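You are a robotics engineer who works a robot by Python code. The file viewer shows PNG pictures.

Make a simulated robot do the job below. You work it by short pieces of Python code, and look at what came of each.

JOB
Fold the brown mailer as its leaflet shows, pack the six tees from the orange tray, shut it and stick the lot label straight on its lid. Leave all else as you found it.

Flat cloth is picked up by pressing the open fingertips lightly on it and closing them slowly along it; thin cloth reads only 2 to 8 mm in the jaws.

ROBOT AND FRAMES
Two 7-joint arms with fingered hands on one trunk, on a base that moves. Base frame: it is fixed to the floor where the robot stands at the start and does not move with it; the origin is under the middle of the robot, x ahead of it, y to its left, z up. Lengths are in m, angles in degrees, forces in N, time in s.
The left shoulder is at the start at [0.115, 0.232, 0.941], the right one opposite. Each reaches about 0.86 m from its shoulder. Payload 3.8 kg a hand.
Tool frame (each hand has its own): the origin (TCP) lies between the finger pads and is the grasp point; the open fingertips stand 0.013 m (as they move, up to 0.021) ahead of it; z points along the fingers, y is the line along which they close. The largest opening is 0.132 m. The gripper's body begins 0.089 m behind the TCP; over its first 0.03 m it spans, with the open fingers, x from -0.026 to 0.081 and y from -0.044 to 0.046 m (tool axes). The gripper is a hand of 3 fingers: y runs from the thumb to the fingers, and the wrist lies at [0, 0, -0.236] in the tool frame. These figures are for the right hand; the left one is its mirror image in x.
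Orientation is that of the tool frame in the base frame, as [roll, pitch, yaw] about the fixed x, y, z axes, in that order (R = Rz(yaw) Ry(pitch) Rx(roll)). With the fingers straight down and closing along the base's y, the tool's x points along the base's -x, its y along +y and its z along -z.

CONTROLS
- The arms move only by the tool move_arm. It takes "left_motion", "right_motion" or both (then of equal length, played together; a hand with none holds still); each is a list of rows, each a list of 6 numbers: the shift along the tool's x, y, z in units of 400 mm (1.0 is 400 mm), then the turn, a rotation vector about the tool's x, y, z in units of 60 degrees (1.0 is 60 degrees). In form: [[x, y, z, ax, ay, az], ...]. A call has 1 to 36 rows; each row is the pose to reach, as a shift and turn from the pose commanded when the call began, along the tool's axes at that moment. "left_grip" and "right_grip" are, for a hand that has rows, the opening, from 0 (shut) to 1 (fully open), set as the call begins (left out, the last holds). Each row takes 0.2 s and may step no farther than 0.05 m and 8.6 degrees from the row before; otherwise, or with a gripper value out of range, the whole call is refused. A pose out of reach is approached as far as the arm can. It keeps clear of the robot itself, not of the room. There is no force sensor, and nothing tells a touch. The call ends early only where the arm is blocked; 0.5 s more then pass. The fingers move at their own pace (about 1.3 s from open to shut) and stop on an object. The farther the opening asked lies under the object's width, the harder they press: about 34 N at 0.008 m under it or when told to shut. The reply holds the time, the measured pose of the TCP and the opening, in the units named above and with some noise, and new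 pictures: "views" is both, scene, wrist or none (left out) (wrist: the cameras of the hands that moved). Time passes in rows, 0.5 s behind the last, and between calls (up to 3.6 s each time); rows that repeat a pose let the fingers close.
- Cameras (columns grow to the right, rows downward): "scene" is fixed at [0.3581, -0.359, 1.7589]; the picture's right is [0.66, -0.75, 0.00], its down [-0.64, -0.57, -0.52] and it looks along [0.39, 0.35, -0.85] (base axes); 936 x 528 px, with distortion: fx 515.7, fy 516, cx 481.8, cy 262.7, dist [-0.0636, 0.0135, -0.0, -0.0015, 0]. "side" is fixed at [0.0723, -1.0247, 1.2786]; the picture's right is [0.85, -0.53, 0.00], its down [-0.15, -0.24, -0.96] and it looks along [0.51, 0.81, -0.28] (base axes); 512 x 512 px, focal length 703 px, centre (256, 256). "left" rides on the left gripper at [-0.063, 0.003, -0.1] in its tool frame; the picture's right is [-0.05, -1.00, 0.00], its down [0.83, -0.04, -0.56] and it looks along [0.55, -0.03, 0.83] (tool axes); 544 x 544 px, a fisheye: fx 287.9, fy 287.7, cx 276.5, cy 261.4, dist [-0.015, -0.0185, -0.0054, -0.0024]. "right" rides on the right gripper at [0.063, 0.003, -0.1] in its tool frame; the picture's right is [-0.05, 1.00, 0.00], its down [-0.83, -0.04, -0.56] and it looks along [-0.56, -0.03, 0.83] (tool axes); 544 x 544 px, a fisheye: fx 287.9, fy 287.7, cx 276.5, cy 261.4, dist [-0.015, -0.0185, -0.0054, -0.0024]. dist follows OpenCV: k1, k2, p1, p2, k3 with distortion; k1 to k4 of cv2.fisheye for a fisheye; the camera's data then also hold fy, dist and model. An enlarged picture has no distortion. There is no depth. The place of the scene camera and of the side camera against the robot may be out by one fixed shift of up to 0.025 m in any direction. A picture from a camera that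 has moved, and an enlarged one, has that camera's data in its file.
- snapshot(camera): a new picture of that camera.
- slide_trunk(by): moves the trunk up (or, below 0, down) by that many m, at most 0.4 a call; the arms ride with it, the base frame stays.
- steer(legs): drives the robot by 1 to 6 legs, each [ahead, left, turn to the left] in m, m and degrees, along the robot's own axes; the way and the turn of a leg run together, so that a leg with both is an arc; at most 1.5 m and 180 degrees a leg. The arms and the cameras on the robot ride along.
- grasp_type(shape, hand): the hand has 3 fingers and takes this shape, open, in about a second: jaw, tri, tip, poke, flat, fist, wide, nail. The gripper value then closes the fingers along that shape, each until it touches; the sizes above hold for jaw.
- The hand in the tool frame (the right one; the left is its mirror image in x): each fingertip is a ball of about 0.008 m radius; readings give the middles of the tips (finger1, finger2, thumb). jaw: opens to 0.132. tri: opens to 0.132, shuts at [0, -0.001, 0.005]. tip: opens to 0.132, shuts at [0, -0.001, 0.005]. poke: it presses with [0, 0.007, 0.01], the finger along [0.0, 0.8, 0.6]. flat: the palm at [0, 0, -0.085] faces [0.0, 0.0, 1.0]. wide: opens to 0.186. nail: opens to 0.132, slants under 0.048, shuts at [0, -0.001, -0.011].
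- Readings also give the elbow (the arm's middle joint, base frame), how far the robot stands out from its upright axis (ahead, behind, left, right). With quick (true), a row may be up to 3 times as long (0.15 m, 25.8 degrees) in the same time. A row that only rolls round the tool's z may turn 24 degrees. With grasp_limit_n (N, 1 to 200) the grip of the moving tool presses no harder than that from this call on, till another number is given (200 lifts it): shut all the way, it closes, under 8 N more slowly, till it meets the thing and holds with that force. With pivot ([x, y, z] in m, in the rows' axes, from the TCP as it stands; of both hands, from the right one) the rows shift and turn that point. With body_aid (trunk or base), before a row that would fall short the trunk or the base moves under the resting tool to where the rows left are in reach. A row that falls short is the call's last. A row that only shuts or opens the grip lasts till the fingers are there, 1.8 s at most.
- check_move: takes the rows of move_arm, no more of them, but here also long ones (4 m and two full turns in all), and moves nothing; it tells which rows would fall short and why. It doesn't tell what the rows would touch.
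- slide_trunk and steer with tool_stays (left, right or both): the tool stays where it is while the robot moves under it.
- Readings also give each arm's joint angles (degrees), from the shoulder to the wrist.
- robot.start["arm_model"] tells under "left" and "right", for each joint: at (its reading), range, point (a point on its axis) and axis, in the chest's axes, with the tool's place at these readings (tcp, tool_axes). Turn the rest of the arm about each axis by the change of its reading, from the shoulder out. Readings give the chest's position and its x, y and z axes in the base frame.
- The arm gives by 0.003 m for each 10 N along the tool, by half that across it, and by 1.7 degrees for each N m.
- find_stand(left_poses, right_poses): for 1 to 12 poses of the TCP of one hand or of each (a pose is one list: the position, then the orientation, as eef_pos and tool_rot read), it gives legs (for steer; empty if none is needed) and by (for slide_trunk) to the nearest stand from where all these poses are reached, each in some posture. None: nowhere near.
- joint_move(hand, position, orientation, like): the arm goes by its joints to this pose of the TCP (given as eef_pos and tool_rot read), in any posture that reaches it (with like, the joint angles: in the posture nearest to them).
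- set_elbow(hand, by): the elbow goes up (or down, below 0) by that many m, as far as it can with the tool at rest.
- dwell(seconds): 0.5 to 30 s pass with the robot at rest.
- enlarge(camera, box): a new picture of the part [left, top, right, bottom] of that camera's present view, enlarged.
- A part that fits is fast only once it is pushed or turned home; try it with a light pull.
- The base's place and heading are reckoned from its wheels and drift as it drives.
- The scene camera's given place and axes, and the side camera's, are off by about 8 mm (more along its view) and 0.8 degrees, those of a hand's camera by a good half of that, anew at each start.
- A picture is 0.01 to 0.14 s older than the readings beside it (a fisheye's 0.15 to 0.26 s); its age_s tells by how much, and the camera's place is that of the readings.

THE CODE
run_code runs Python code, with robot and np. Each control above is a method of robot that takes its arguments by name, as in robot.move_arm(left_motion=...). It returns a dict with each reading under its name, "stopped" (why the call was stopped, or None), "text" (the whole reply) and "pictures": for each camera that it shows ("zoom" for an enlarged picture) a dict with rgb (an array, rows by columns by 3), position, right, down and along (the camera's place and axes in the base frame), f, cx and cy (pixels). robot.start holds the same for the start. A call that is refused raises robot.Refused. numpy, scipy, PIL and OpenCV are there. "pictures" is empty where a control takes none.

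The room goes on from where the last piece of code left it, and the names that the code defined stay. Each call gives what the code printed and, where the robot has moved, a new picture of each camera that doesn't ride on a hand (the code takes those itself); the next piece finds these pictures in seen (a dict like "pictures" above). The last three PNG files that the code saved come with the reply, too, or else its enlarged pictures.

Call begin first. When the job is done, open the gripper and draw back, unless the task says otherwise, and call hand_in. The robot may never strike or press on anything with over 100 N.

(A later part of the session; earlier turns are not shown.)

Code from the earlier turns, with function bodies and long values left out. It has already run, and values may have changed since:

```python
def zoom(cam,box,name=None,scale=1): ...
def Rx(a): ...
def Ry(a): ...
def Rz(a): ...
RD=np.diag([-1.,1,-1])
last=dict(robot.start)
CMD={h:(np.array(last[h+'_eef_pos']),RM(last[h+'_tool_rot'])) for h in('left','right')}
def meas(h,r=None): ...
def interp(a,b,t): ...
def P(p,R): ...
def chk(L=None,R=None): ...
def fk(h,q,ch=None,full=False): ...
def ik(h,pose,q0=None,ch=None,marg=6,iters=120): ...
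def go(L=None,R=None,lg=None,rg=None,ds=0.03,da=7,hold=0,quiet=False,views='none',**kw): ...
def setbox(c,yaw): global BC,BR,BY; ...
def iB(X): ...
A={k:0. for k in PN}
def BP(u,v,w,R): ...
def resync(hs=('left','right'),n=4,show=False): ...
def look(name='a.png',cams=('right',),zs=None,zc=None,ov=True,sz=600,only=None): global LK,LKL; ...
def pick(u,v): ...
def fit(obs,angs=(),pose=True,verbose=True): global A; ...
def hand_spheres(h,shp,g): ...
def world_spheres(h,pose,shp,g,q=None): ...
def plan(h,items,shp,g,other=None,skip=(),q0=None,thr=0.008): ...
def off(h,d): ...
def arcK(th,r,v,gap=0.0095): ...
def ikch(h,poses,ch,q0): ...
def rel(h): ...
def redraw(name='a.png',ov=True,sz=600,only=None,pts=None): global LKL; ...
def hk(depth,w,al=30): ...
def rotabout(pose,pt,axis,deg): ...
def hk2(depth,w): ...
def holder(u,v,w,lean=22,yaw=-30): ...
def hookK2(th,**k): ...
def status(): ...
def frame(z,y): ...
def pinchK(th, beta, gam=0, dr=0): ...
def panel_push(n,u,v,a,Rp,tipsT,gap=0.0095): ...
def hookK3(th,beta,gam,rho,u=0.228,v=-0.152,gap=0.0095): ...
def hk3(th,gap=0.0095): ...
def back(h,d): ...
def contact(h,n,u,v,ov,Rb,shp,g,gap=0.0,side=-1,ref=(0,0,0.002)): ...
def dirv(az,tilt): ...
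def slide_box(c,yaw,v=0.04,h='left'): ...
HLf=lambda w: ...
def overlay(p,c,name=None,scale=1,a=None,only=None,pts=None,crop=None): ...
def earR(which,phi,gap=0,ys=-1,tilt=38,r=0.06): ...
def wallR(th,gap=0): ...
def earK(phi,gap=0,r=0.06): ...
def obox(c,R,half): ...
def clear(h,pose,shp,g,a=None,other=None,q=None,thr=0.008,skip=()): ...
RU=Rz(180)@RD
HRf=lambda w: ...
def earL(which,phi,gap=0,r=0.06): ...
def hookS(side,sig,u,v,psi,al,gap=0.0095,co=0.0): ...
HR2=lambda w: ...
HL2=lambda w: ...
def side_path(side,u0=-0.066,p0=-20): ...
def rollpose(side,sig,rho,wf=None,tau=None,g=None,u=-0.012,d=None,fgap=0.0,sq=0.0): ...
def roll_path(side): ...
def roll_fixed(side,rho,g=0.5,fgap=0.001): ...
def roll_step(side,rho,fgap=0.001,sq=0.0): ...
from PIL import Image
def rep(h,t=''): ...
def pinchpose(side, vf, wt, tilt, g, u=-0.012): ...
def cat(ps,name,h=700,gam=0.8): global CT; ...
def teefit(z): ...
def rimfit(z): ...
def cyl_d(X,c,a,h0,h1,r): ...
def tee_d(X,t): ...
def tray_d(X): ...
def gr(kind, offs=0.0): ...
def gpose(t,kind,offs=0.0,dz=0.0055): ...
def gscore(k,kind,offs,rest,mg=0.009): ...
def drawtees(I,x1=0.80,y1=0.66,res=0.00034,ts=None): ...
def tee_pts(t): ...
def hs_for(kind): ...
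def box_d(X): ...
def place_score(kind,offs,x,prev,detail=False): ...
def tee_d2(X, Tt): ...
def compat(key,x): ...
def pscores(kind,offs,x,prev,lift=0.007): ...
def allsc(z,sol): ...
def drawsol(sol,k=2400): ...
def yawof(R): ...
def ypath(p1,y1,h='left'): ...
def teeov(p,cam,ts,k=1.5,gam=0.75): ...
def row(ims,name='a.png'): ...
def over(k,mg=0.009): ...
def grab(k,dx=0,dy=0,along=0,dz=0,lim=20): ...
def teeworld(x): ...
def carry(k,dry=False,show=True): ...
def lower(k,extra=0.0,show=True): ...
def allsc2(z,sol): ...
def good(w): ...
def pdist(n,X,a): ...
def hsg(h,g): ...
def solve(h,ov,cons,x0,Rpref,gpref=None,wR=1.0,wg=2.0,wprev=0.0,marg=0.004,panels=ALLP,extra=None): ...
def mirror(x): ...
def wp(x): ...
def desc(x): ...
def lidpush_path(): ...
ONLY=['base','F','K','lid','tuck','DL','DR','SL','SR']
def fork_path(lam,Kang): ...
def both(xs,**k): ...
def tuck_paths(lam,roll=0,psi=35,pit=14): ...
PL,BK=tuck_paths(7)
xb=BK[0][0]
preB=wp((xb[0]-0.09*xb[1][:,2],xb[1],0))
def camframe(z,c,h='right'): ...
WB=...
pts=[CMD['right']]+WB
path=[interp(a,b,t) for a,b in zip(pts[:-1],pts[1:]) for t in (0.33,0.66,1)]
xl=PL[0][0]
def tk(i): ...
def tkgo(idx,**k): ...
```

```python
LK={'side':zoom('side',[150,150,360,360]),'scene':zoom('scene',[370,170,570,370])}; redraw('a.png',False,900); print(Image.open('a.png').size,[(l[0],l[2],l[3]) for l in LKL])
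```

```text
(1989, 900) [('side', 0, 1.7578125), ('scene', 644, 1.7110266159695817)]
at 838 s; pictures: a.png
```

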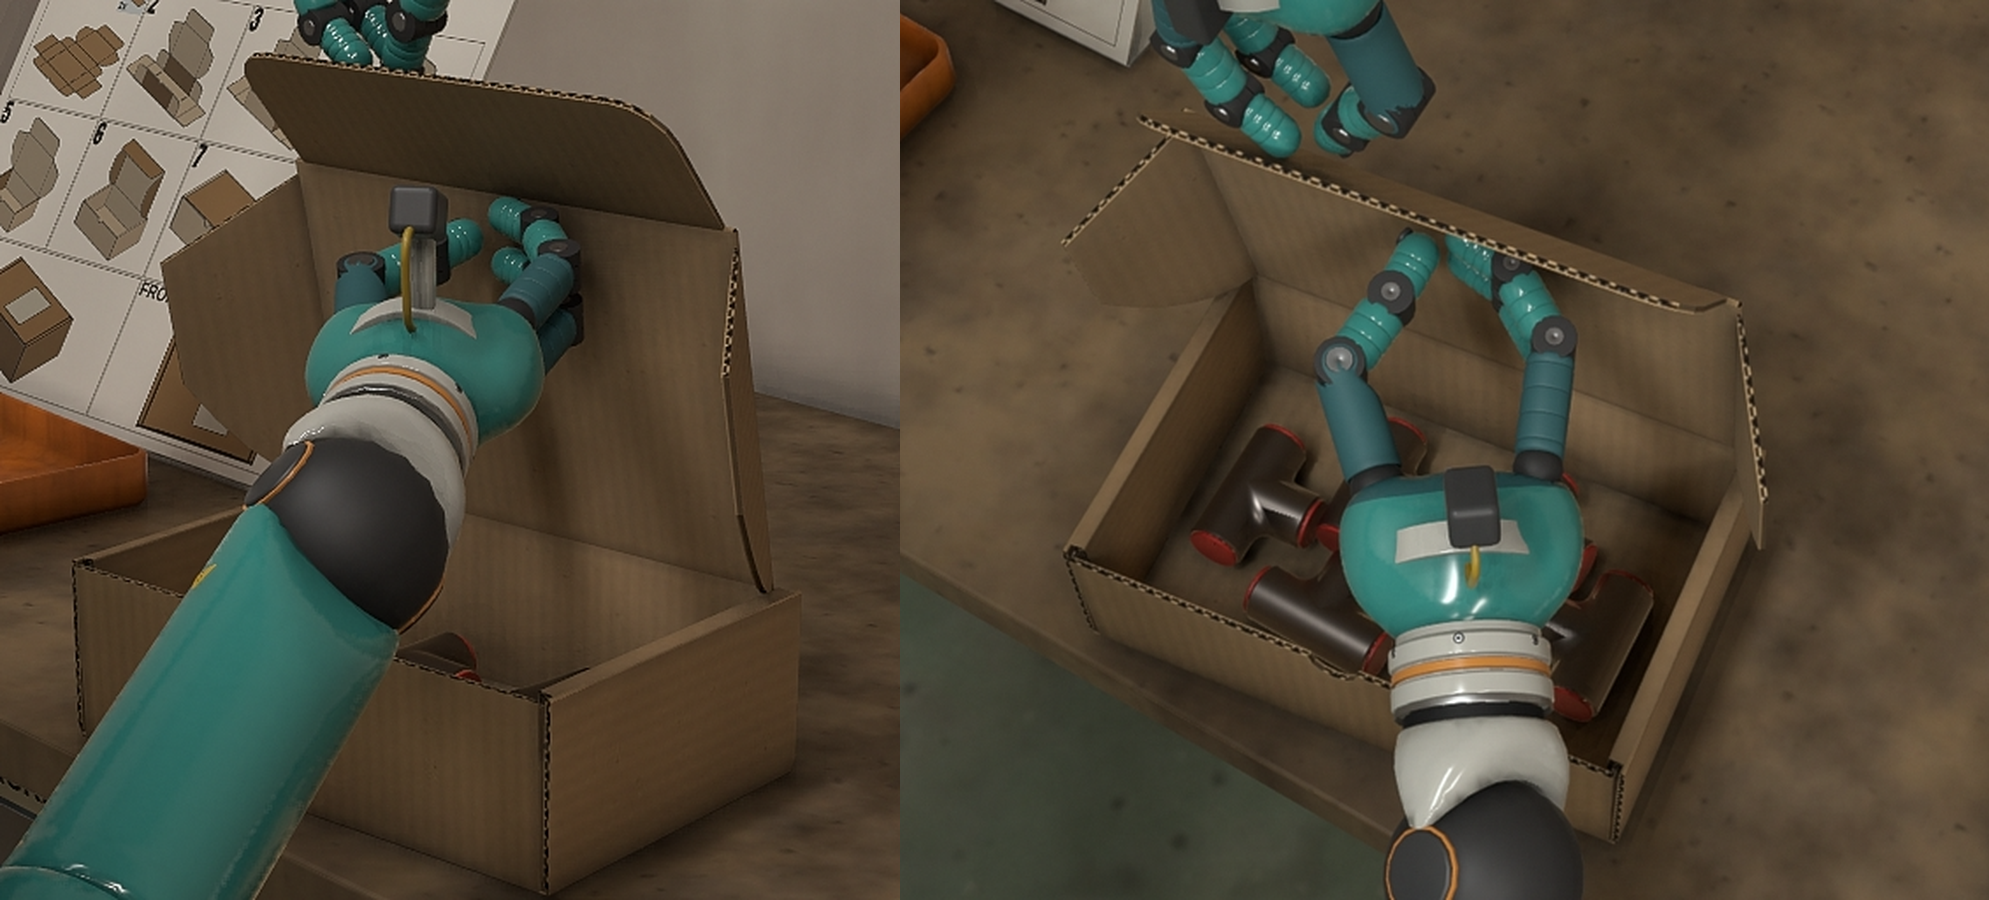

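```python
obs=[(pick(547,893),'base',-0.083,-0.129,-0.003),(pick(795,768),'base',0.083,-0.129,-0.003),(pick(549,701),'SR',-0.083,-0.208,-0.003),(pick(801,594),'SR',0.083,-0.208,-0.003),(pick(74,563),'SL',-0.083,0.208,-0.003),
(pick(1614,842),'base',-0.083,-0.129,-0.003),(pick(1622,768),'SR',-0.083,-0.208,-0.003),(pick(1066,548),'SL',-0.083,0.208,-0.003),
(pick(736,230),'lid',0.32,-0.117,-0.0015),(pick(298,161),'lid',0.32,0.117,-0.0015),(pick(1740,301),'lid',0.32,-0.117,-0.0015),
(pick(162,263),'DL',0.289,0.186,-0.0015),(pick(182,383),'DL',0.23,0.186,-0.0015),(pick(1064,243),'DL',0.289,0.186,-0.0015),
(pick(727,376),'DR',0.289,-0.186,-0.0015),(pick(739,515),'DR',0.23,-0.186,-0.0015),(pick(1764,503),'DR',0.289,-0.186,-0.0015),
(pick(300,61),'tuck',(0.393,0.09,-0.0015),(0.393,-0.09,-0.0015)),(pick(590,98),'tuck',(0.393,0.09,-0.0015),(0.393,-0.09,-0.0015)),(pick(1200,143),'tuck',(0.393,0.09,-0.0015),(0.393,-0.09,-0.0015)),(pick(1640,293),'tuck',(0.393,0.09,-0.0015),(0.393,-0.09,-0.0015))]
oldBC,oldBY=BC.copy(),BY
fit(obs,('lid','tuck','DL','DR')); print(BC-oldBC,BY-oldBY); status()
redraw('a.png',True,900,ONLY)
S_,N_=hand_spheres('right','jaw',0.02); W=iB(S_[:,:3]@meas('right')[1].T+meas('right')[0]); d,L_=pdist('lid',W,A); d-=S_[:,3]; print([(N_[i],round(d[i]*1000,1),np.round(L_[i,:2],3)) for i in d.argsort()[:4]])
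S_,N_=hand_spheres('left','jaw',0.02); W=iB(S_[:,:3]@meas('left')[1].T+meas('left')[0]); d,L_=pdist('tuck',W,A); d-=S_[:,3]; print([(N_[i],round(d[i]*1000,1),np.round(L_[i,:2],3)) for i in d.argsort()[:4]])
```

```text
box [ 0.7112 -0.0142  0.8035] yaw 17.6 {'lid': np.float64(13.4), 'tuck': np.float64(28.9), 'DL': np.float64(59.7), 'DR': np.float64(61.2)} res [ 0.1 -2.9  1.3 -2.2 -0.4  0.3  0.7  1.6  0.5  1.7 -1.   0.  -1.6 -0.5  1.1  0.3  0.7 -0.8  0.3  0.6 -0.3  0.4  0.5 -0.5 -1.3 -0.9  0.   0.9  1.1 -1.3 -0.2
 -0.8 -0.7  1.8 -0.4  0.   0.8  0.  -0.7  0.   0.4  0. ]
[ 0.0167 -0.0001  0.    ] 7.564771400663423
L box [0.0216 0.0433 0.2924] err [-1.3 -0.4  5.2] 0.5 w 0.003 J [122  36 -89  88 -70  81 -11] elb [0.55 0.29 1.35]
R box [ 0.0307 -0.0035  0.212 ] err [-3.8 -1.8 -0.7] 0.2 w 0.0031 J [   8   19  -18  119 -109   13 -138] elb [ 0.34 -0.32  0.87]
[('f+tip', np.float64(2.3), array([ 0.314, -0.011])), ('f-tip', np.float64(2.4), array([ 0.29 , -0.008])), ('f+2', np.float64(3.0), array([ 0.311, -0.033])), ('f-2', np.float64(3.1), array([ 0.287, -0.031]))]
[('f+tip', np.float64(-1.1), array([0.382, 0.054])), ('f+2', np.float64(1.5), array([0.385, 0.058])), ('f+2', np.float64(3.1), array([0.387, 0.063])), ('f+2', np.float64(4.7), array([0.389, 0.068]))]
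at 838 s; pictures: a.png
```

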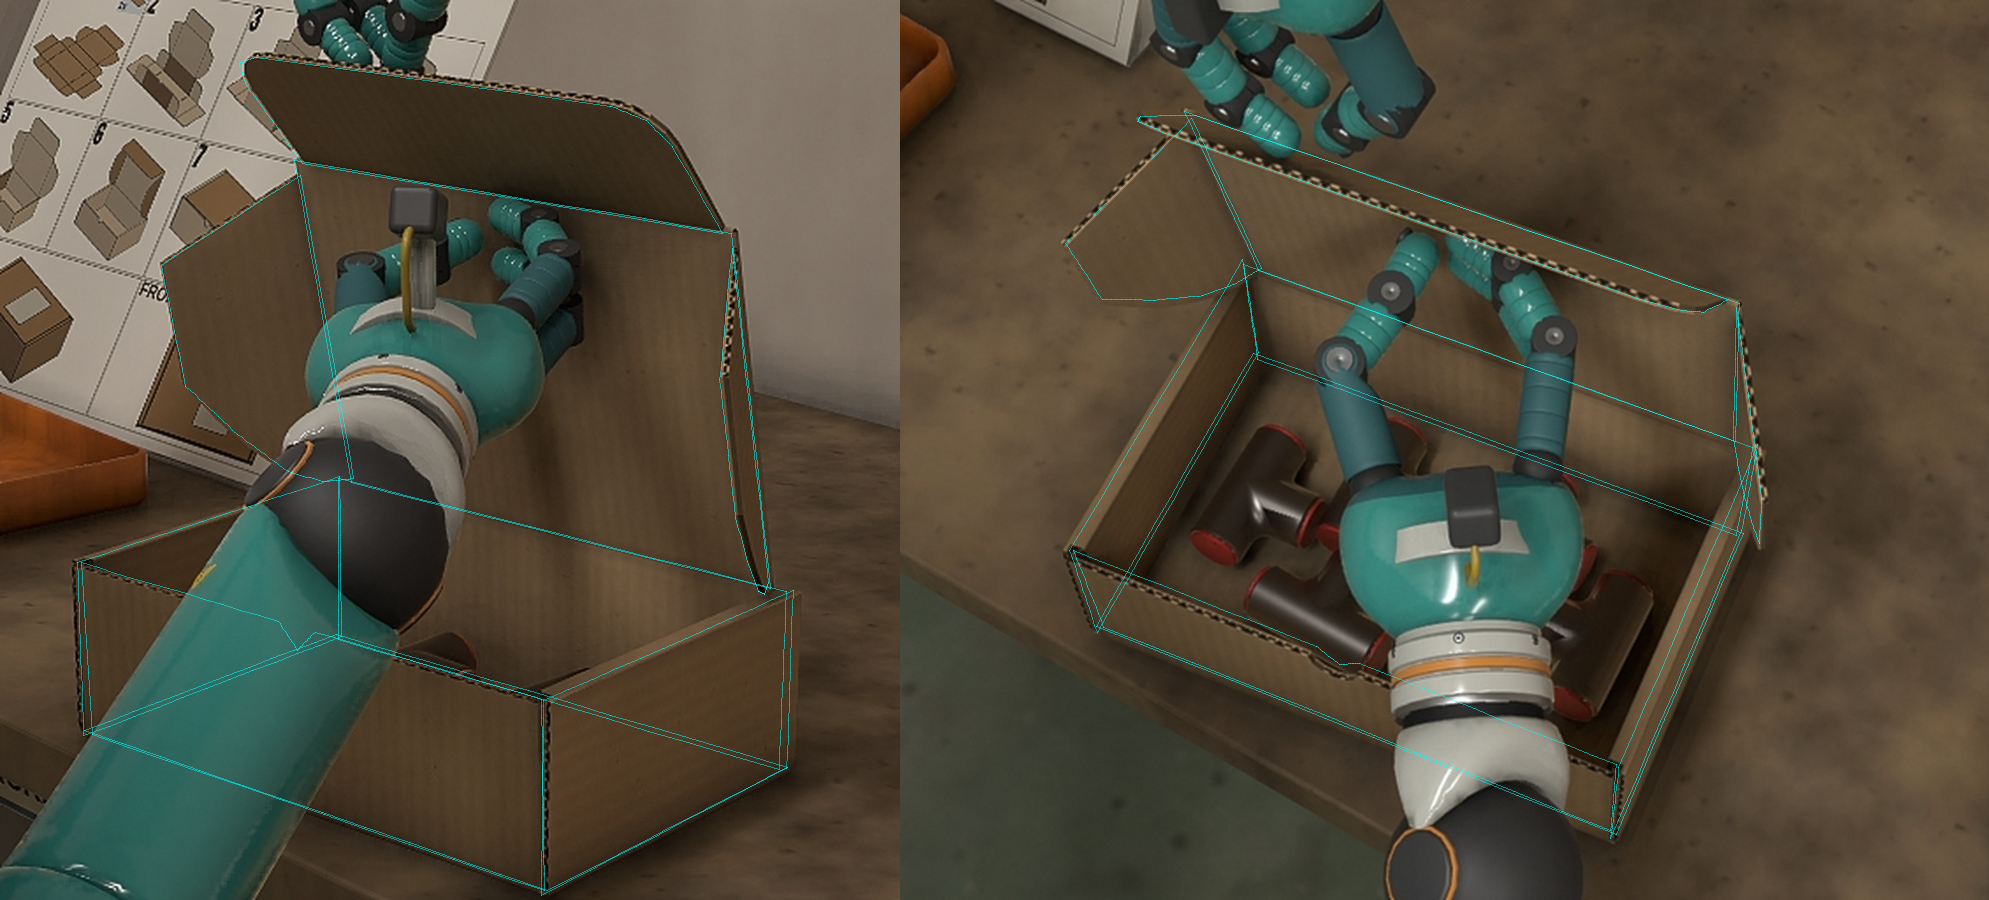

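```python
def tuck_paths2(lam,taus,psi=27,pit=14,vl=0.002,vr=0.028):
    PL=[];BK=[]; xl=(rel('left')[0],Ry(-5)@RD,0.02); xr=(rel('right')[0],rel('right')[1],0.02)
    z=np.array([np.cos(np.radians(pit))*np.cos(np.radians(psi)),np.cos(np.radians(pit))*np.sin(np.radians(psi)),np.sin(np.radians(pit))]); Rb=frame(z,np.cross(z,[0,0,1.]))
    for t_,gap in taus:
        ov={'lid':lam,'tuck':t_}
        xl,i1=solve('left',ov,[dict(tip='tips',part='ends',panel='tuck',side=-1,uv=(0.378,vl),wuv=(0.8,0.5),gap=gap)],xl,Ry(np.interp(t_,[0,45,120],[0,-8,-18]))@RD,gpref=0.02,wR=3,wg=50,panels=('lid','tuck'),marg=0.002)
        xr,i2=solve('right',ov,[dict(tip='tips',part='ends',panel='lid',side=1,uv=(np.interp(t_,[45,110],[0.302,0.281]),vr),wuv=(0.4,0.4),gap=gap*0.4)],xr,Rb,gpref=0.02,wR=6,wg=50,panels=('lid','tuck','DL','DR','F','SR'),marg=0.005)
        PL.append((xl,ov)); BK.append((xr,ov)); print(t_,'L',desc(xl)[:48],i1[0][0][1:],i1[1],'| R',desc(xr)[:50],i2[0][0][1:],i2[1])
    return PL,BK
PL,BK=tuck_paths2(11,[(8,0.006),(15,0),(25,0),(35,0),(46,0),(58,0),(70,0),(82,0),(94,0),(104,0),(112,0),(120,0)])
for (xl,ov),(xr,_) in list(zip(PL,BK))[::2]+[(PL[-1],BK[-1])]:
    qR=plan('right',[(wp(xr),ov)],'jaw',0.02,thr=0.012); plan('left',[(wp(xl),ov)],'jaw',0.02,other=world_spheres('right',wp(xr),'jaw',0.02,qR))
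go(L=BP(PL[0][0][0][0],rel('left')[0][1],PL[0][0][0][2],PL[0][0][1]),ds=0.006,quiet=True)
go(R=off('right',[-0.005,0,0]),quiet=True)
go(L=wp(PL[0][0]),R=wp(BK[0][0]),ds=0.01,hold=1); A.update(lid=9,tuck=13)
look('a.png',cams=('left','right'),zs=[140,110,400,370],ov=True,sz=650,only=ONLY)
```

```text
8 L p[0.061 0.    0.301] z[ 0.02  0.   -1.  ] y[0. 1 ([0.378, 0.002], 'tip6.0', 'd6.0') [] | R p[0.038 0.028 0.214] z[0.86 0.44 0.24] y[ 0.45 -0. ([0.302, 0.028], 'tip4.1', 'd2.4') []
15 L p[0.047 0.    0.299] z[ 0.05  0.   -1.  ] y[0. 1 ([0.378, 0.002], 'tip0.0', 'd0.0') [] | R p[0.04  0.028 0.212] z[0.86 0.44 0.24] y[ 0.45 -0. ([0.3, 0.028], 'tip1.8', 'd0.0') []
25 L p[0.036 0.    0.297] z[ 0.08  0.   -1.  ] y[0. 1 ([0.378, 0.002], 'tip-0.0', 'd-0.0') [] | R p[0.04  0.028 0.212] z[0.86 0.44 0.24] y[ 0.45 -0. ([0.3, 0.028], 'tip1.8', 'd0.0') []
35 L p[0.025 0.    0.292] z[ 0.11  0.   -0.99] y[0. 1 ([0.378, 0.002], 'tip0.0', 'd0.0') [] | R p[0.04  0.028 0.212] z[0.86 0.44 0.24] y[ 0.45 -0. ([0.3, 0.028], 'tip1.8', 'd0.0') []
46 L p[0.015 0.    0.285] z[ 0.14  0.   -0.99] y[0. 1 ([0.378, 0.002], 'tip0.0', 'd0.0') [] | R p[0.04  0.028 0.212] z[0.86 0.44 0.24] y[ 0.45 -0. ([0.3, 0.028], 'tip1.8', 'd0.0') []
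58 L p[0.005 0.    0.274] z[ 0.17  0.   -0.99] y[0. 1 ([0.378, 0.002], 'tip0.0', 'd0.0') [] | R p[0.041 0.028 0.21 ] z[0.86 0.44 0.24] y[ 0.45 -0. ([0.298, 0.028], 'tip1.7', 'd-0.0') []
70 L p[-0.002  0.     0.262] z[ 0.2   0.   -0.98] y[0 ([0.378, 0.002], 'tip-0.0', 'd-0.0') [] | R p[0.042 0.028 0.206] z[0.86 0.44 0.24] y[ 0.45 -0. ([0.294, 0.028], 'tip1.7', 'd0.0') []
82 L p[-0.006  0.     0.248] z[ 0.22  0.   -0.97] y[0 ([0.378, 0.002], 'tip-0.0', 'd-0.0') [] | R p[0.042 0.028 0.202] z[0.86 0.44 0.24] y[ 0.45 -0. ([0.29, 0.028], 'tip1.7', 'd-0.0') []
94 L p[-0.006  0.     0.233] z[ 0.25 -0.   -0.97] y[  ([0.378, 0.002], 'tip0.0', 'd0.0') [] | R p[0.043 0.028 0.199] z[0.86 0.44 0.24] y[ 0.45 -0. ([0.286, 0.028], 'tip1.7', 'd0.0') []
104 L p[-0.005  0.     0.225] z[ 0.27 -0.   -0.96] y[  ([0.378, 0.002], 'tip0.0', 'd0.0') [] | R p[0.044 0.028 0.195] z[0.86 0.44 0.24] y[ 0.45 -0. ([0.283, 0.028], 'tip1.7', 'd-0.0') []
112 L p[-0.004  0.     0.218] z[ 0.29  0.   -0.96] y[- ([0.378, 0.002], 'tip0.0', 'd0.0') [] | R p[0.045 0.028 0.187] z[0.86 0.44 0.26] y[ 0.45 -0. ([0.274, 0.028], 'tip1.8', 'd0.0') []
120 L p[-0.001  0.     0.211] z[ 0.31  0.   -0.95] y[- ([0.378, 0.002], 'tip-0.0', 'd-0.0') [] | R p[0.046 0.028 0.18 ] z[0.85 0.45 0.27] y[ 0.46 -0. ([0.267, 0.028], 'tip2.0', 'd0.0') []
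{'lid': 11, 'tuck': 8} [   9   16  -22  118 -126   11 -125]  m24 ['lid/f-tip 1', 'tuck/f+tip 3']
{'lid': 11, 'tuck': 8} [122  23 -93  59 -61  88 -20]  m26 ['tuck/f+tip 6', 'OTHER f+tip/f+tip 55']
{'lid': 11, 'tuck': 25} [  10   16  -22  117 -126   10 -125]  m25 ['lid/f-tip -2', 'tuck/f+tip 3']
{'lid': 11, 'tuck': 25} [123  26 -91  70 -64  84 -12]  m29 ['tuck/f+tip -1', 'OTHER f-tip/f+tip 53']
{'lid': 11, 'tuck': 46} [  10   16  -22  117 -126   10 -125]  m25 ['lid/f-tip -2', 'tuck/f+tip 3']
{'lid': 11, 'tuck': 46} [123  27 -90  79 -69  81  -4]  m32 ['tuck/f+tip -1', 'OTHER f-tip/f+2 45']
{'lid': 11, 'tuck': 70} [  10   17  -23  116 -125    9 -126]  m26 ['lid/f-tip -2', 'tuck/f+tip 7']
{'lid': 11, 'tuck': 70} [121  27 -90  87 -75  79   4]  m34 ['tuck/f+tip -1', 'OTHER f-tip/f+2 38']
{'lid': 11, 'tuck': 94} [  11   19  -25  115 -124    6 -126]  m27 ['lid/f-tip -2']
{'lid': 11, 'tuck': 94} [119  26 -91  91 -81  77  10]  m36 ['tuck/f+tip -1', 'OTHER thtip/f+0 26']
{'lid': 11, 'tuck': 112} [  13   23  -29  112 -121   -1 -127]  m30 ['lid/f-tip -2', 'tuck/f+0 5']
{'lid': 11, 'tuck': 112} [118  25 -92  93 -85  76  12]  m37 ['tuck/f-tip -1', 'OTHER thtip/f+0 24']
{'lid': 11, 'tuck': 120} [  15   27  -34  110 -117   -7 -127]  m32 ['lid/f-tip -1', 'tuck/f+0 5']
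{'lid': 11, 'tuck': 120} [118  25 -92  93 -86  76  14]  m38 ['tuck/f-tip -1', 'OTHER thtip/f+0 24']
L box [0.0605 0.0007 0.3053] err [-0.4  0.4  3.9] 0.3 w 0.0034 J [120  22 -88  58 -64  90 -19] elb [0.56 0.23 1.33]
R box [0.035  0.0255 0.214 ] err [-2.8 -2.8  0.3] 0.3 w 0.0032 J [   8   12  -18  119 -117   16 -137] elb [ 0.33 -0.28  0.86]
at 842 s; pictures: scene, side, a.png
```

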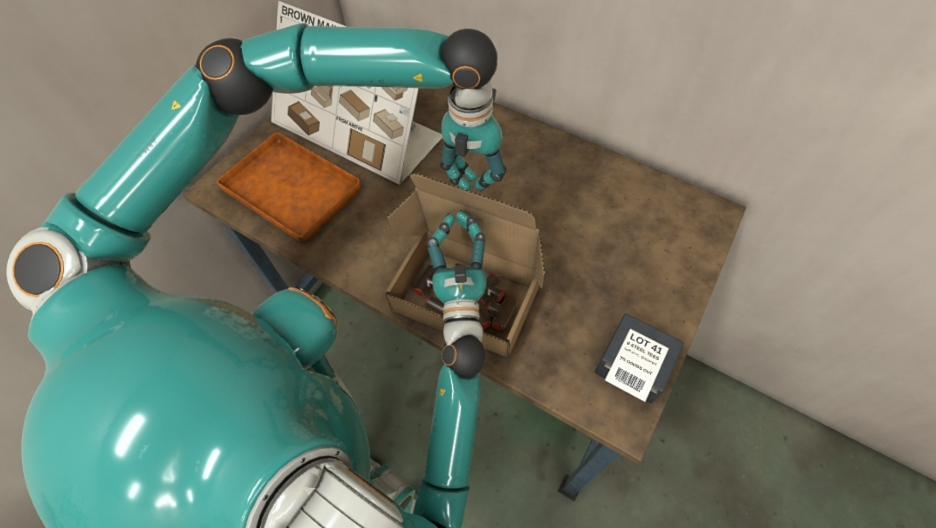

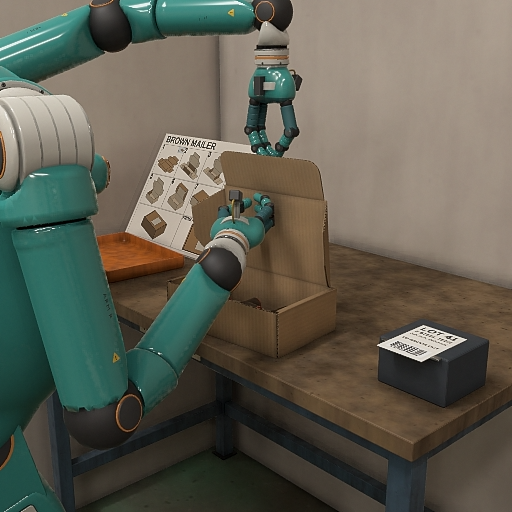

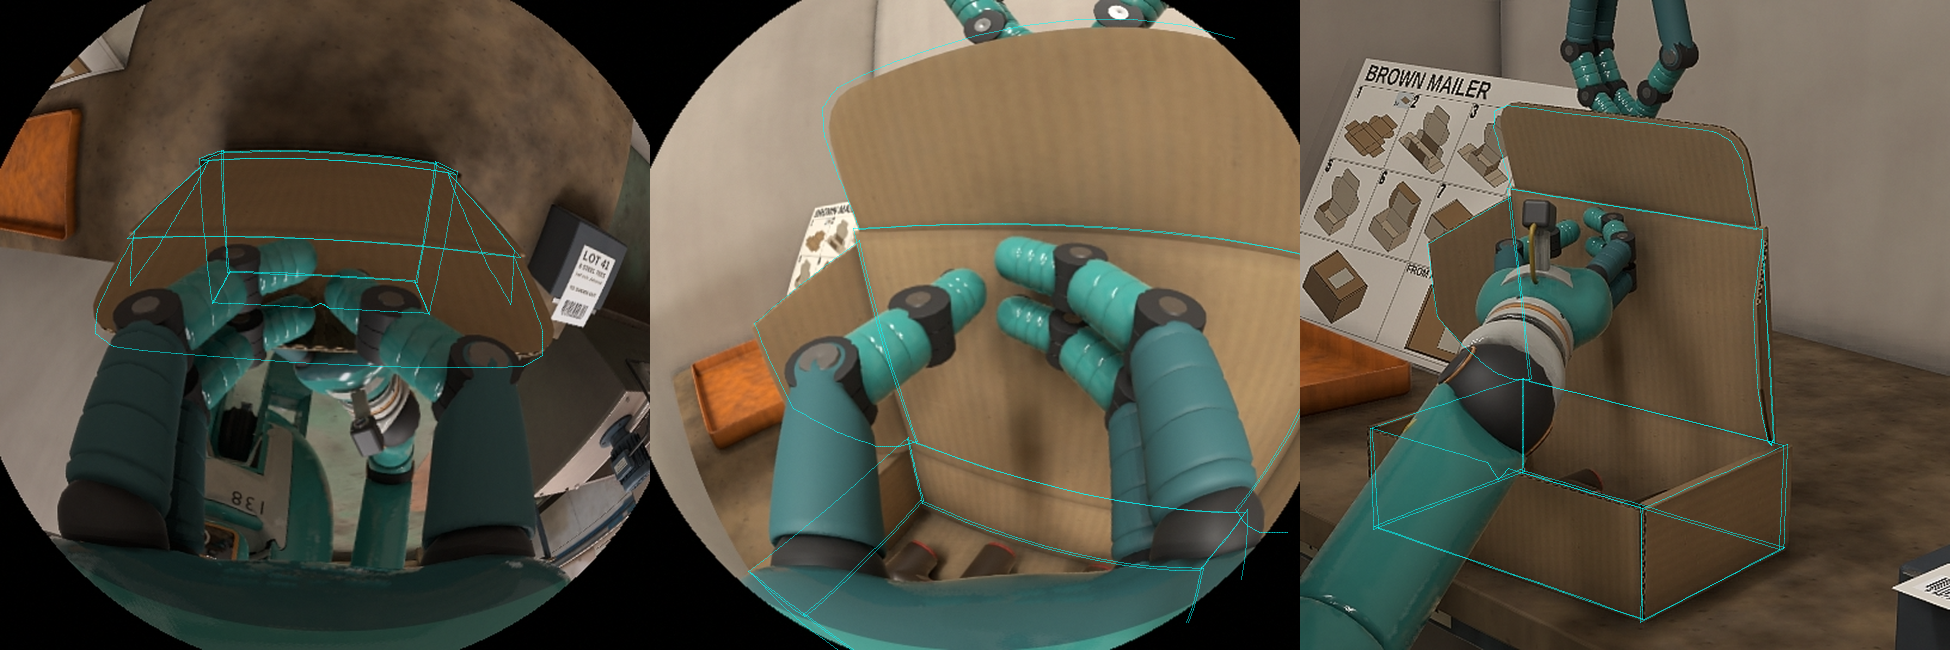

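```python
def tk(i): 
    xl=PL[i][0]; xr=BK[i][0]; return wp((xl[0]+[0.0,0,-0.0045],xl[1],0)),wp((xr[0]+[0.005,0,0],xr[1],0))
tkgo([1,2,3],quiet=True); tkgo([4,5],hold=1)
A.update(lid=11,tuck=58)
look('a.png',cams=('left','right'),zs=[140,110,400,370],ov=True,sz=650,only=ONLY)
```

```text
L box [0.006  0.0001 0.2746] err [ 1.  -0.2  4.8] 0.4 w 0.0036 J [123  27 -92  83 -70  79   0] elb [0.55 0.24 1.35]
R box [0.0409 0.0282 0.2097] err [-5.  -0.1 -0.3] 0.7 w 0.0029 J [   9   12  -19  117 -115   15 -138] elb [ 0.34 -0.29  0.86]
at 847 s; pictures: scene, side, a.png
```

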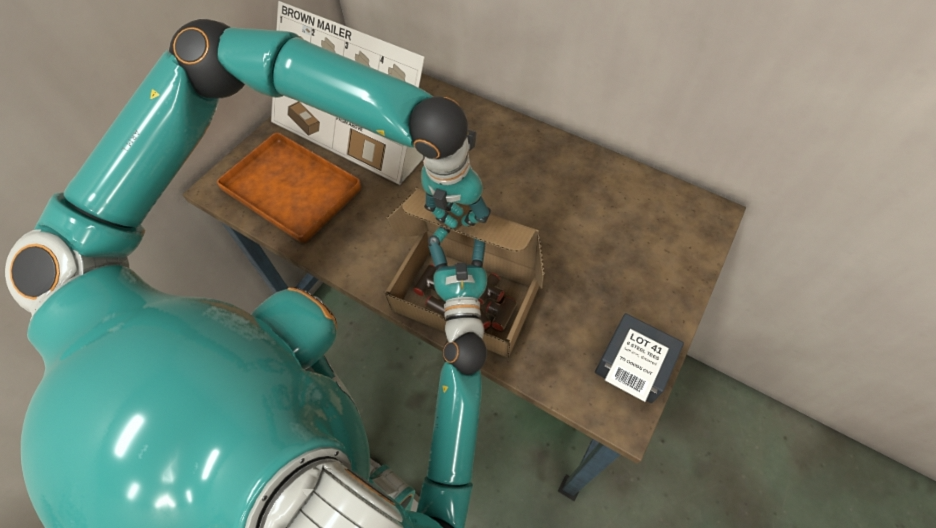

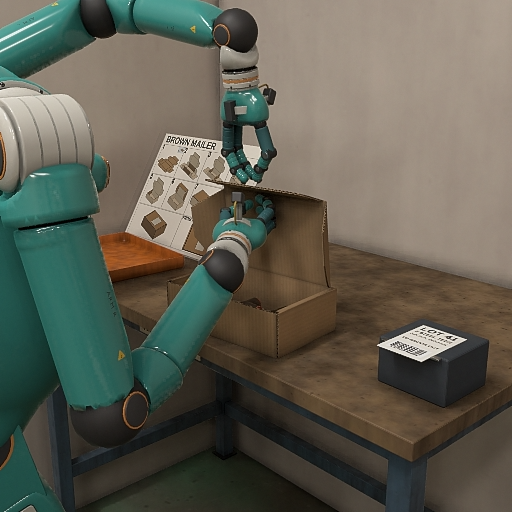

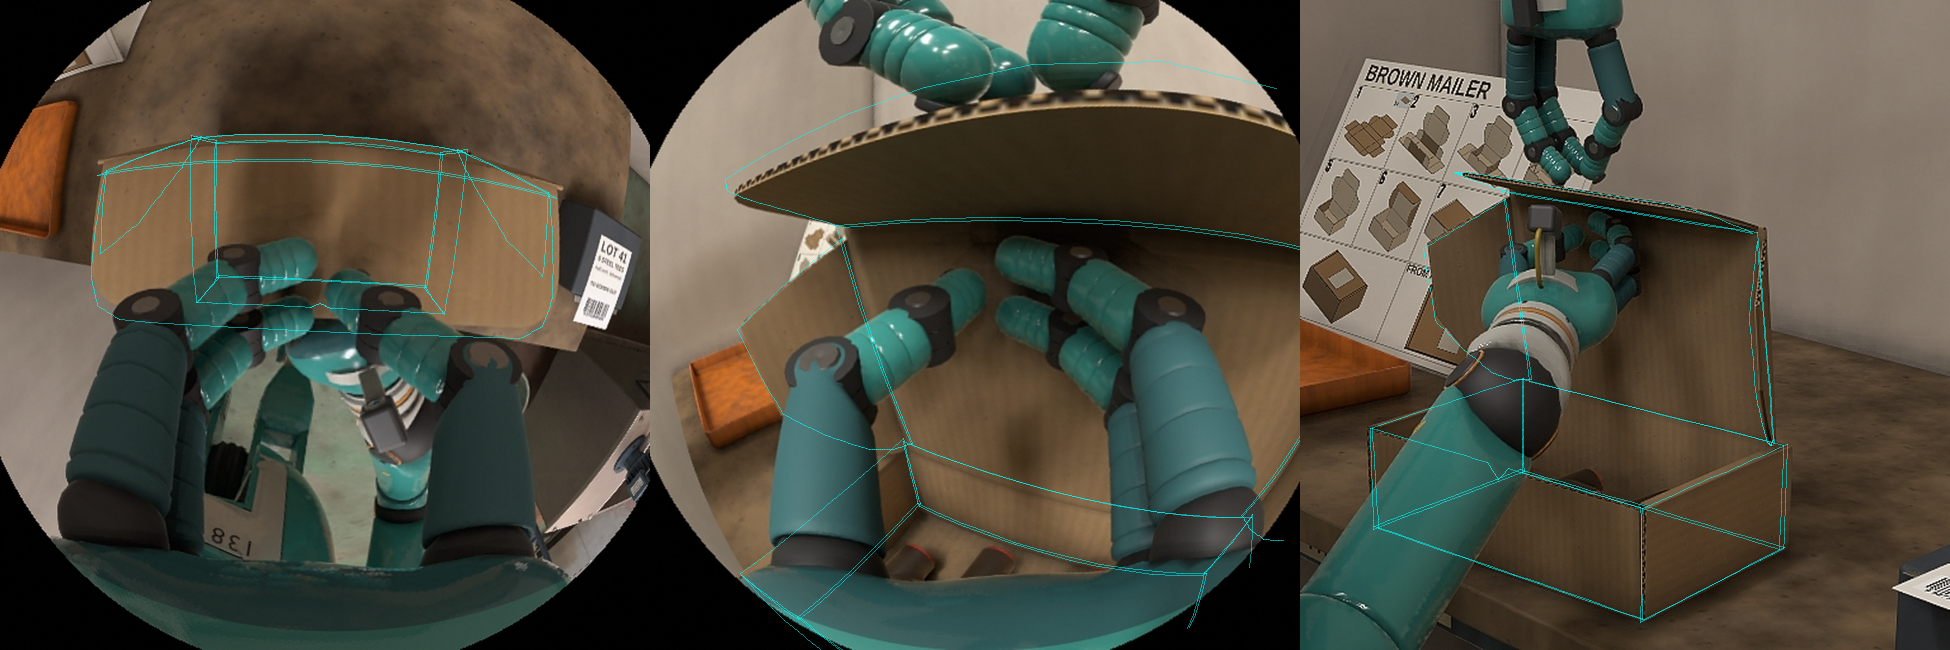

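```python
def tk(i): 
    xl=PL[i][0]; xr=BK[i][0]; return wp((xl[0]+[0.006,0,-0.003],xl[1],0)),wp((xr[0]+[0.004,0,-0.001],xr[1],0))
tkgo([6,7],quiet=True); tkgo([8,9],hold=1)
A.update(lid=9.5,tuck=104)
look('a.png',cams=('left','right'),zs=[140,110,400,370],ov=True,sz=650,only=ONLY)
```

```text
L box [0.0008 0.     0.2267] err [-0.  -0.2  5.1] 0.3 w 0.0027 J [122  26 -96  91 -79  73  10] elb [0.56 0.24 1.34]
R box [0.0457 0.0262 0.1935] err [-1.8 -2.1 -0.9] 0.4 w 0.0032 J [  11   18  -24  114 -109    8 -142] elb [ 0.35 -0.31  0.87]
at 850 s; pictures: scene, side, a.png
```

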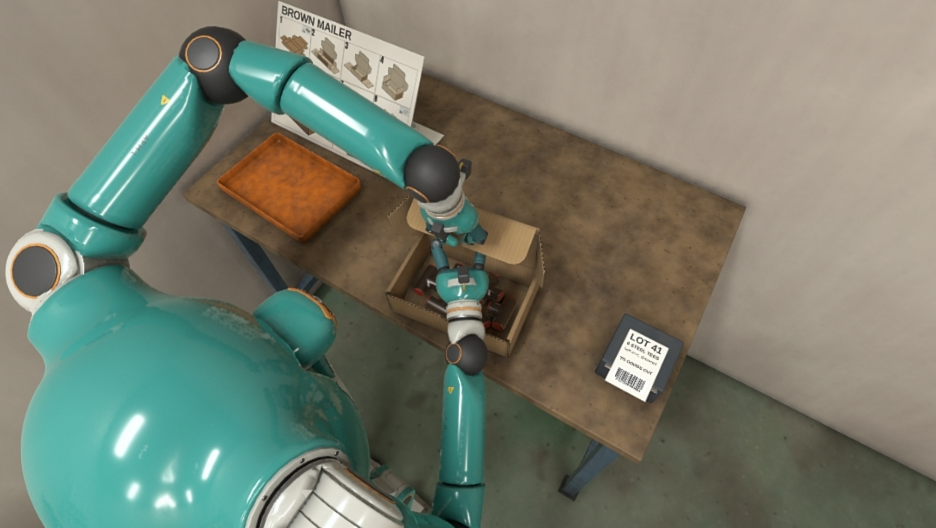

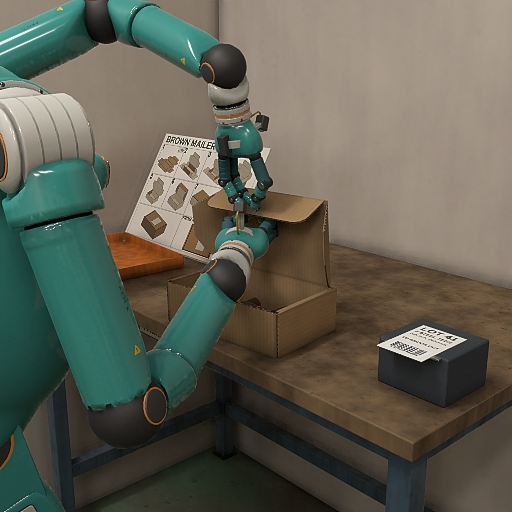

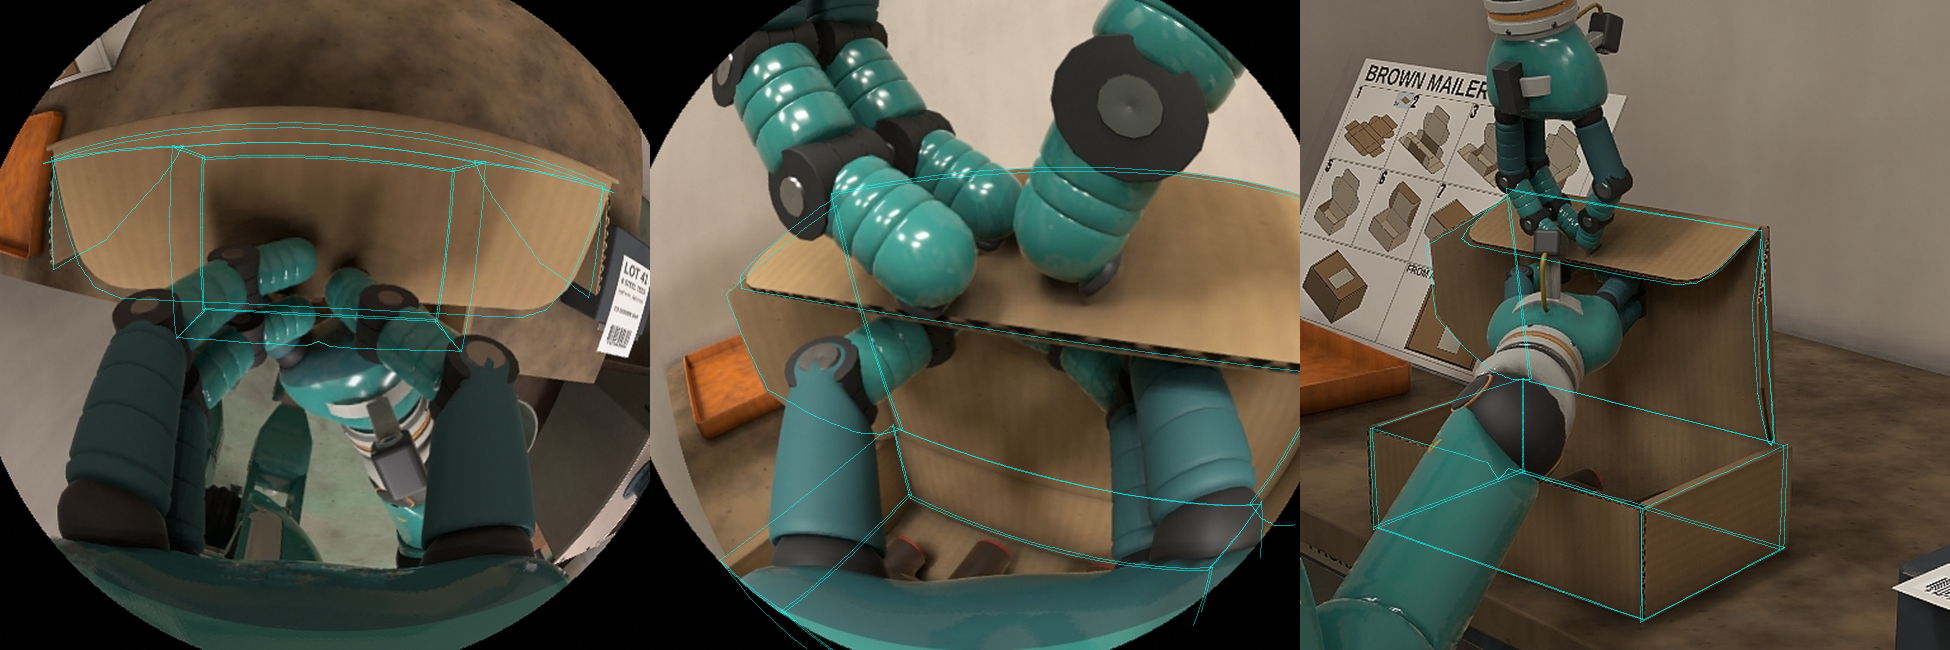

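```python
go(L=[tk(i)[0] for i in (8,7,6,5)],ds=0.008,quiet=True); go(L=off('left',[0,0,0.04]),quiet=True)
go(R=back('right',0.07),L=BP(-0.01,0.17,0.32,Ry(-8)@RD),ds=0.02,hold=1); resync(('left',),2)
A.update(lid=8,tuck=70)
look('a.png',cams=('left','right'),zs=[140,110,400,370],ov=True,sz=650,only=ONLY)
```

```text
L box [-0.0111  0.1677  0.3213] err [-1.1 -2.3  1.3] 0.2 w 0.0045 J [125  58 -90 111 -66  82  -2] elb [0.48 0.4  1.38]
R box [-0.0129 -0.0028  0.1783] err [ 0.  -0.3  0.9] 0.3 w 0.0032 J [   7   37  -33  122 -105   -9 -137] elb [ 0.34 -0.41  0.91]
resync left [-0.4 -2.5  1.3] 0.15
at 857 s; pictures: scene, side, a.png
```

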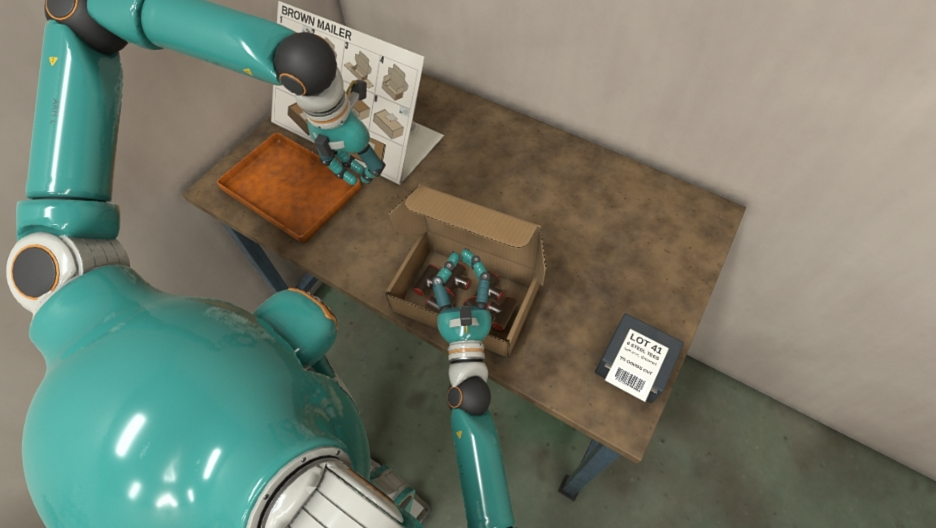

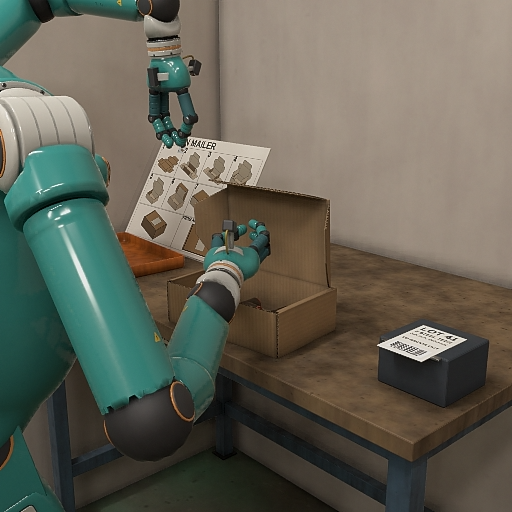

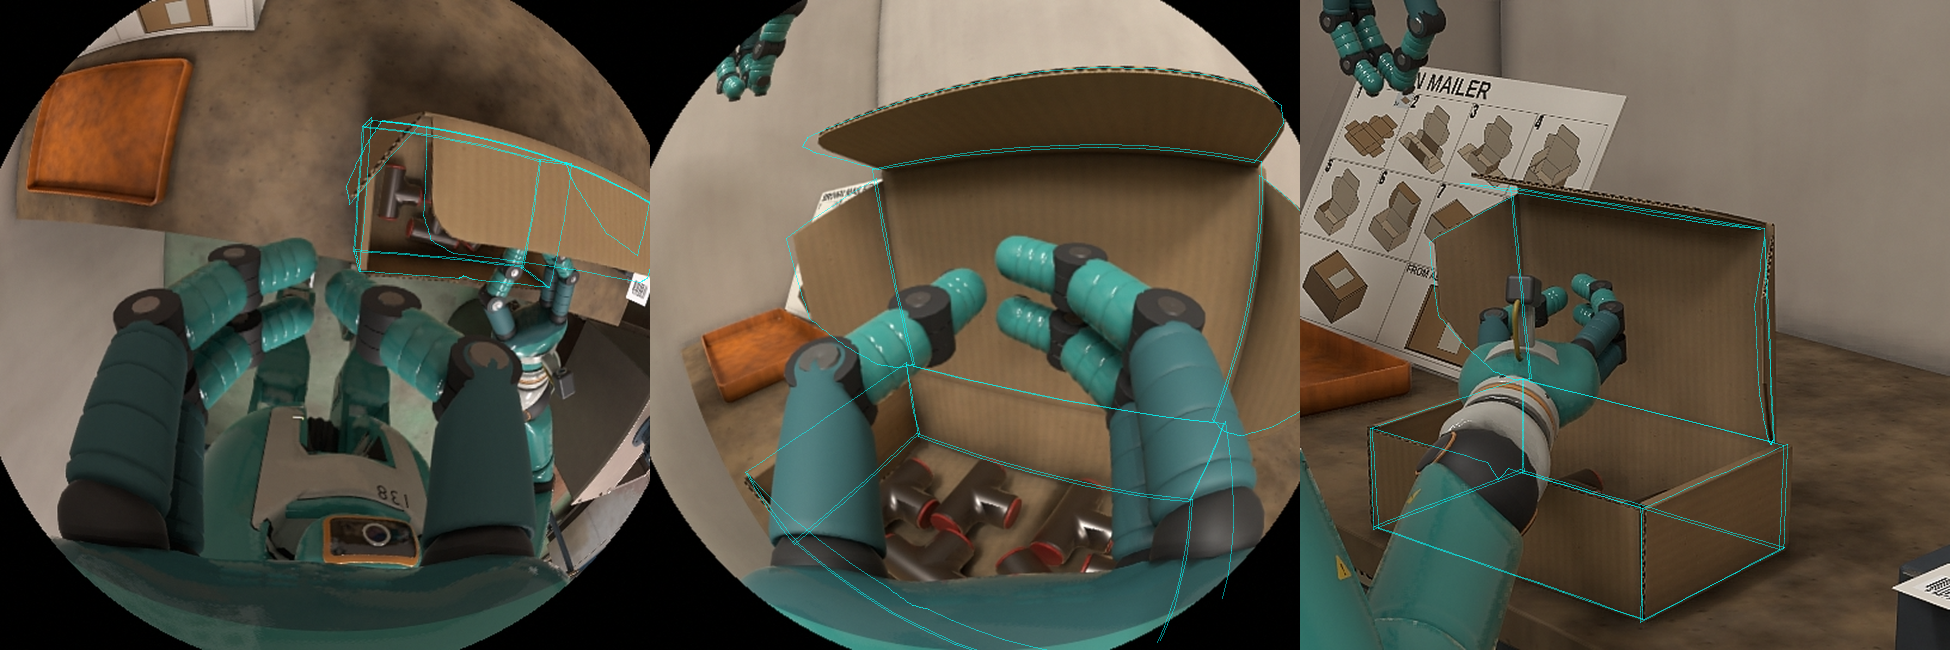

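```python
A.update(lid=6.5,tuck=68)
go(R=[WB[2],WB[1]],quiet=True); go(R=WB[0],quiet=True); go(R=BP(-0.03,-0.2,0.3,Ry(-8)@RU),L=BP(-0.03,0.2,0.3,Ry(-8)@RD)); resync(('left','right'),2)
def close_path():
    out=[]; x=(np.array([0.07,0.14,0.2]),Rx(-15)@Rz(30)@RD,0.5)
    for lam,dl,gap in ((6.5,56,0.007),(6.5,60,0),(6.5,72,0),(6.5,85,0),(7,97,0),(14,98,0),(22,98,0),(30,97,0),(38,96,0),(46,95,0),(54,94,0),(60,93,0)):
        ov={'lid':lam,'DL':dl,'DR':dl,'K':89.3 if lam<10 else 90}
        cons=[dict(tip='ftip',part='fend',panel='DL',side=-1,uv=(0.272 if lam<30 else 0.279,0.158 if lam<30 else 0.153),wuv=(0.4,0.6),gap=gap),
              dict(tip='thtip',part='thend',panel='lid',side=-1,uv=(0.285,0.088),wuv=(0.15,0.25),gap=gap+(0.002 if lam<7 else 0))]
        t=np.clip(lam/55,0,1); z=np.array([0.1,-0.3,-0.95])*(1-t)+t*np.array([0.3,-0.5,-0.8]); y=np.array([-0.65,0.75,0])*(1-t)+t*np.array([-0.45,0.65,-0.6])
        x,info=solve('left',ov,cons,x,frame(z,y),gpref=0.42,wR=0.7,wg=8,wprev=0.4,panels=('lid','tuck','DL','SL','TL','K'),marg=max(0.004,gap))
        out.append((x,ov)); print(lam,dl,desc(x),info)
    return out
CP=close_path()
```

```text
NOTE ['right hand out of reach, approached as far as the arm can: row 4 (row 4: joint 3, 5 at its end (1 is at the shoulder); short by 0.005 m and 4.0 degrees)']
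STOPPED: None
L box [-0.0108  0.1667  0.3204] err [ 0.3 -1.  -1. ] 0.5 w 0.0045 J [124  57 -91 110 -66  82  -3] elb [0.48 0.4  1.38]
R box [-0.0759 -0.1513  0.2497] err [  4.7  26.6 -20.3] 29.9 w 0.0032 J [ 121   96 -142  114 -164  -44    8] elb [ 0.43 -0.51  1.31]
Traceback (most recent call last):
  File "code173", line 2, in <module>
    go(R=[WB[2],WB[1]],quiet=True); go(R=WB[0],quiet=True); go(R=BP(-0.03,-0.2,0.3,Ry(-8)@RU),L=BP(-0.03,0.2,0.3,Ry(-8)@RD)); resync(('left','right'),2)
                                    ~~^^^^^^^^^^^^^^^^^^^^
  File "code10", line 34, in go
    raise RuntimeError('move fell short')
RuntimeError: move fell short
at 861 s; pictures: scene, side
```

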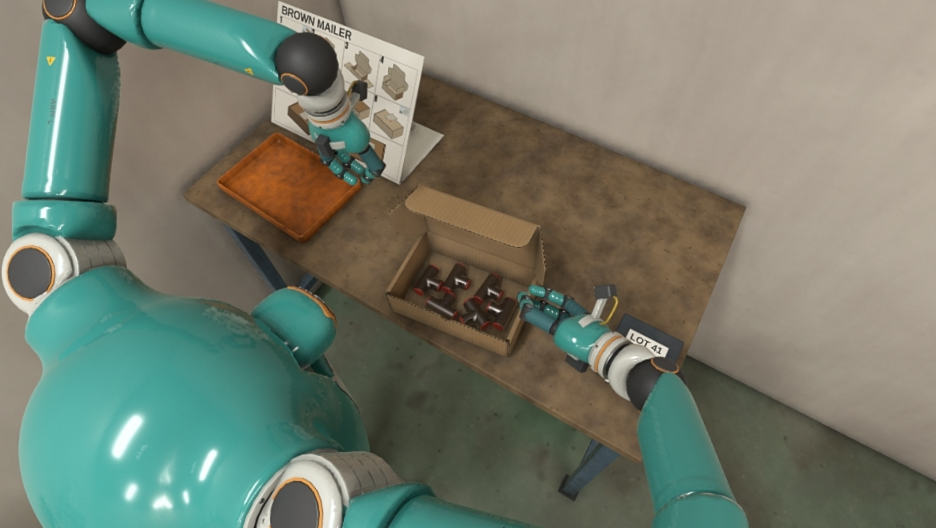

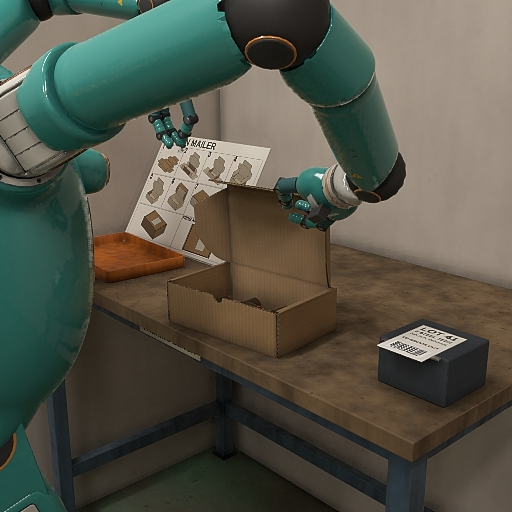

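```python
tgt=BP(-0.08,-0.26,0.33,Ry(-8)@RU); q1,e,an,mg=ik('right',tgt,q0=np.array([100,85,-95,115,-70,70,-40.])); q0=np.array(last['right_joint angles']); print(q1,e,an)
for t in np.linspace(0,1,11):
    q=q0+(q1-q0)*t; p,R=fk('right',q); print(np.round(iB(p),3),np.round(BR.T@R[:,2],2),clear('right',P(p,R),'jaw',0.02,A,None,q,0.04))
```

```text
[108.9982  92.035  -83.0563 108.3931 -70.3842  89.6284 -61.9209] 1.560358190259043e-09 2.879075630325946e-07
[-0.075 -0.15   0.25 ] [ 0.42  0.83 -0.37] []
[-0.011 -0.174  0.274] [ 0.62  0.7  -0.35] []
[ 0.039 -0.205  0.297] [ 0.77  0.53 -0.35] []
[ 0.071 -0.239  0.314] [ 0.86  0.35 -0.37] []
[ 0.087 -0.27   0.324] [ 0.89  0.18 -0.42] []
[ 0.088 -0.294  0.327] [ 0.86  0.04 -0.5 ] []
[ 0.074 -0.307  0.324] [ 0.79 -0.06 -0.62] []
[ 0.049 -0.308  0.319] [ 0.67 -0.1  -0.74] []
[ 0.014 -0.298  0.316] [ 0.52 -0.09 -0.85] []
[-0.03  -0.28   0.318] [ 0.34 -0.05 -0.94] []
[-0.08 -0.26  0.33] [ 0.14  0.   -0.99] []
at 861 s; pictures: none, as the robot has not moved
```

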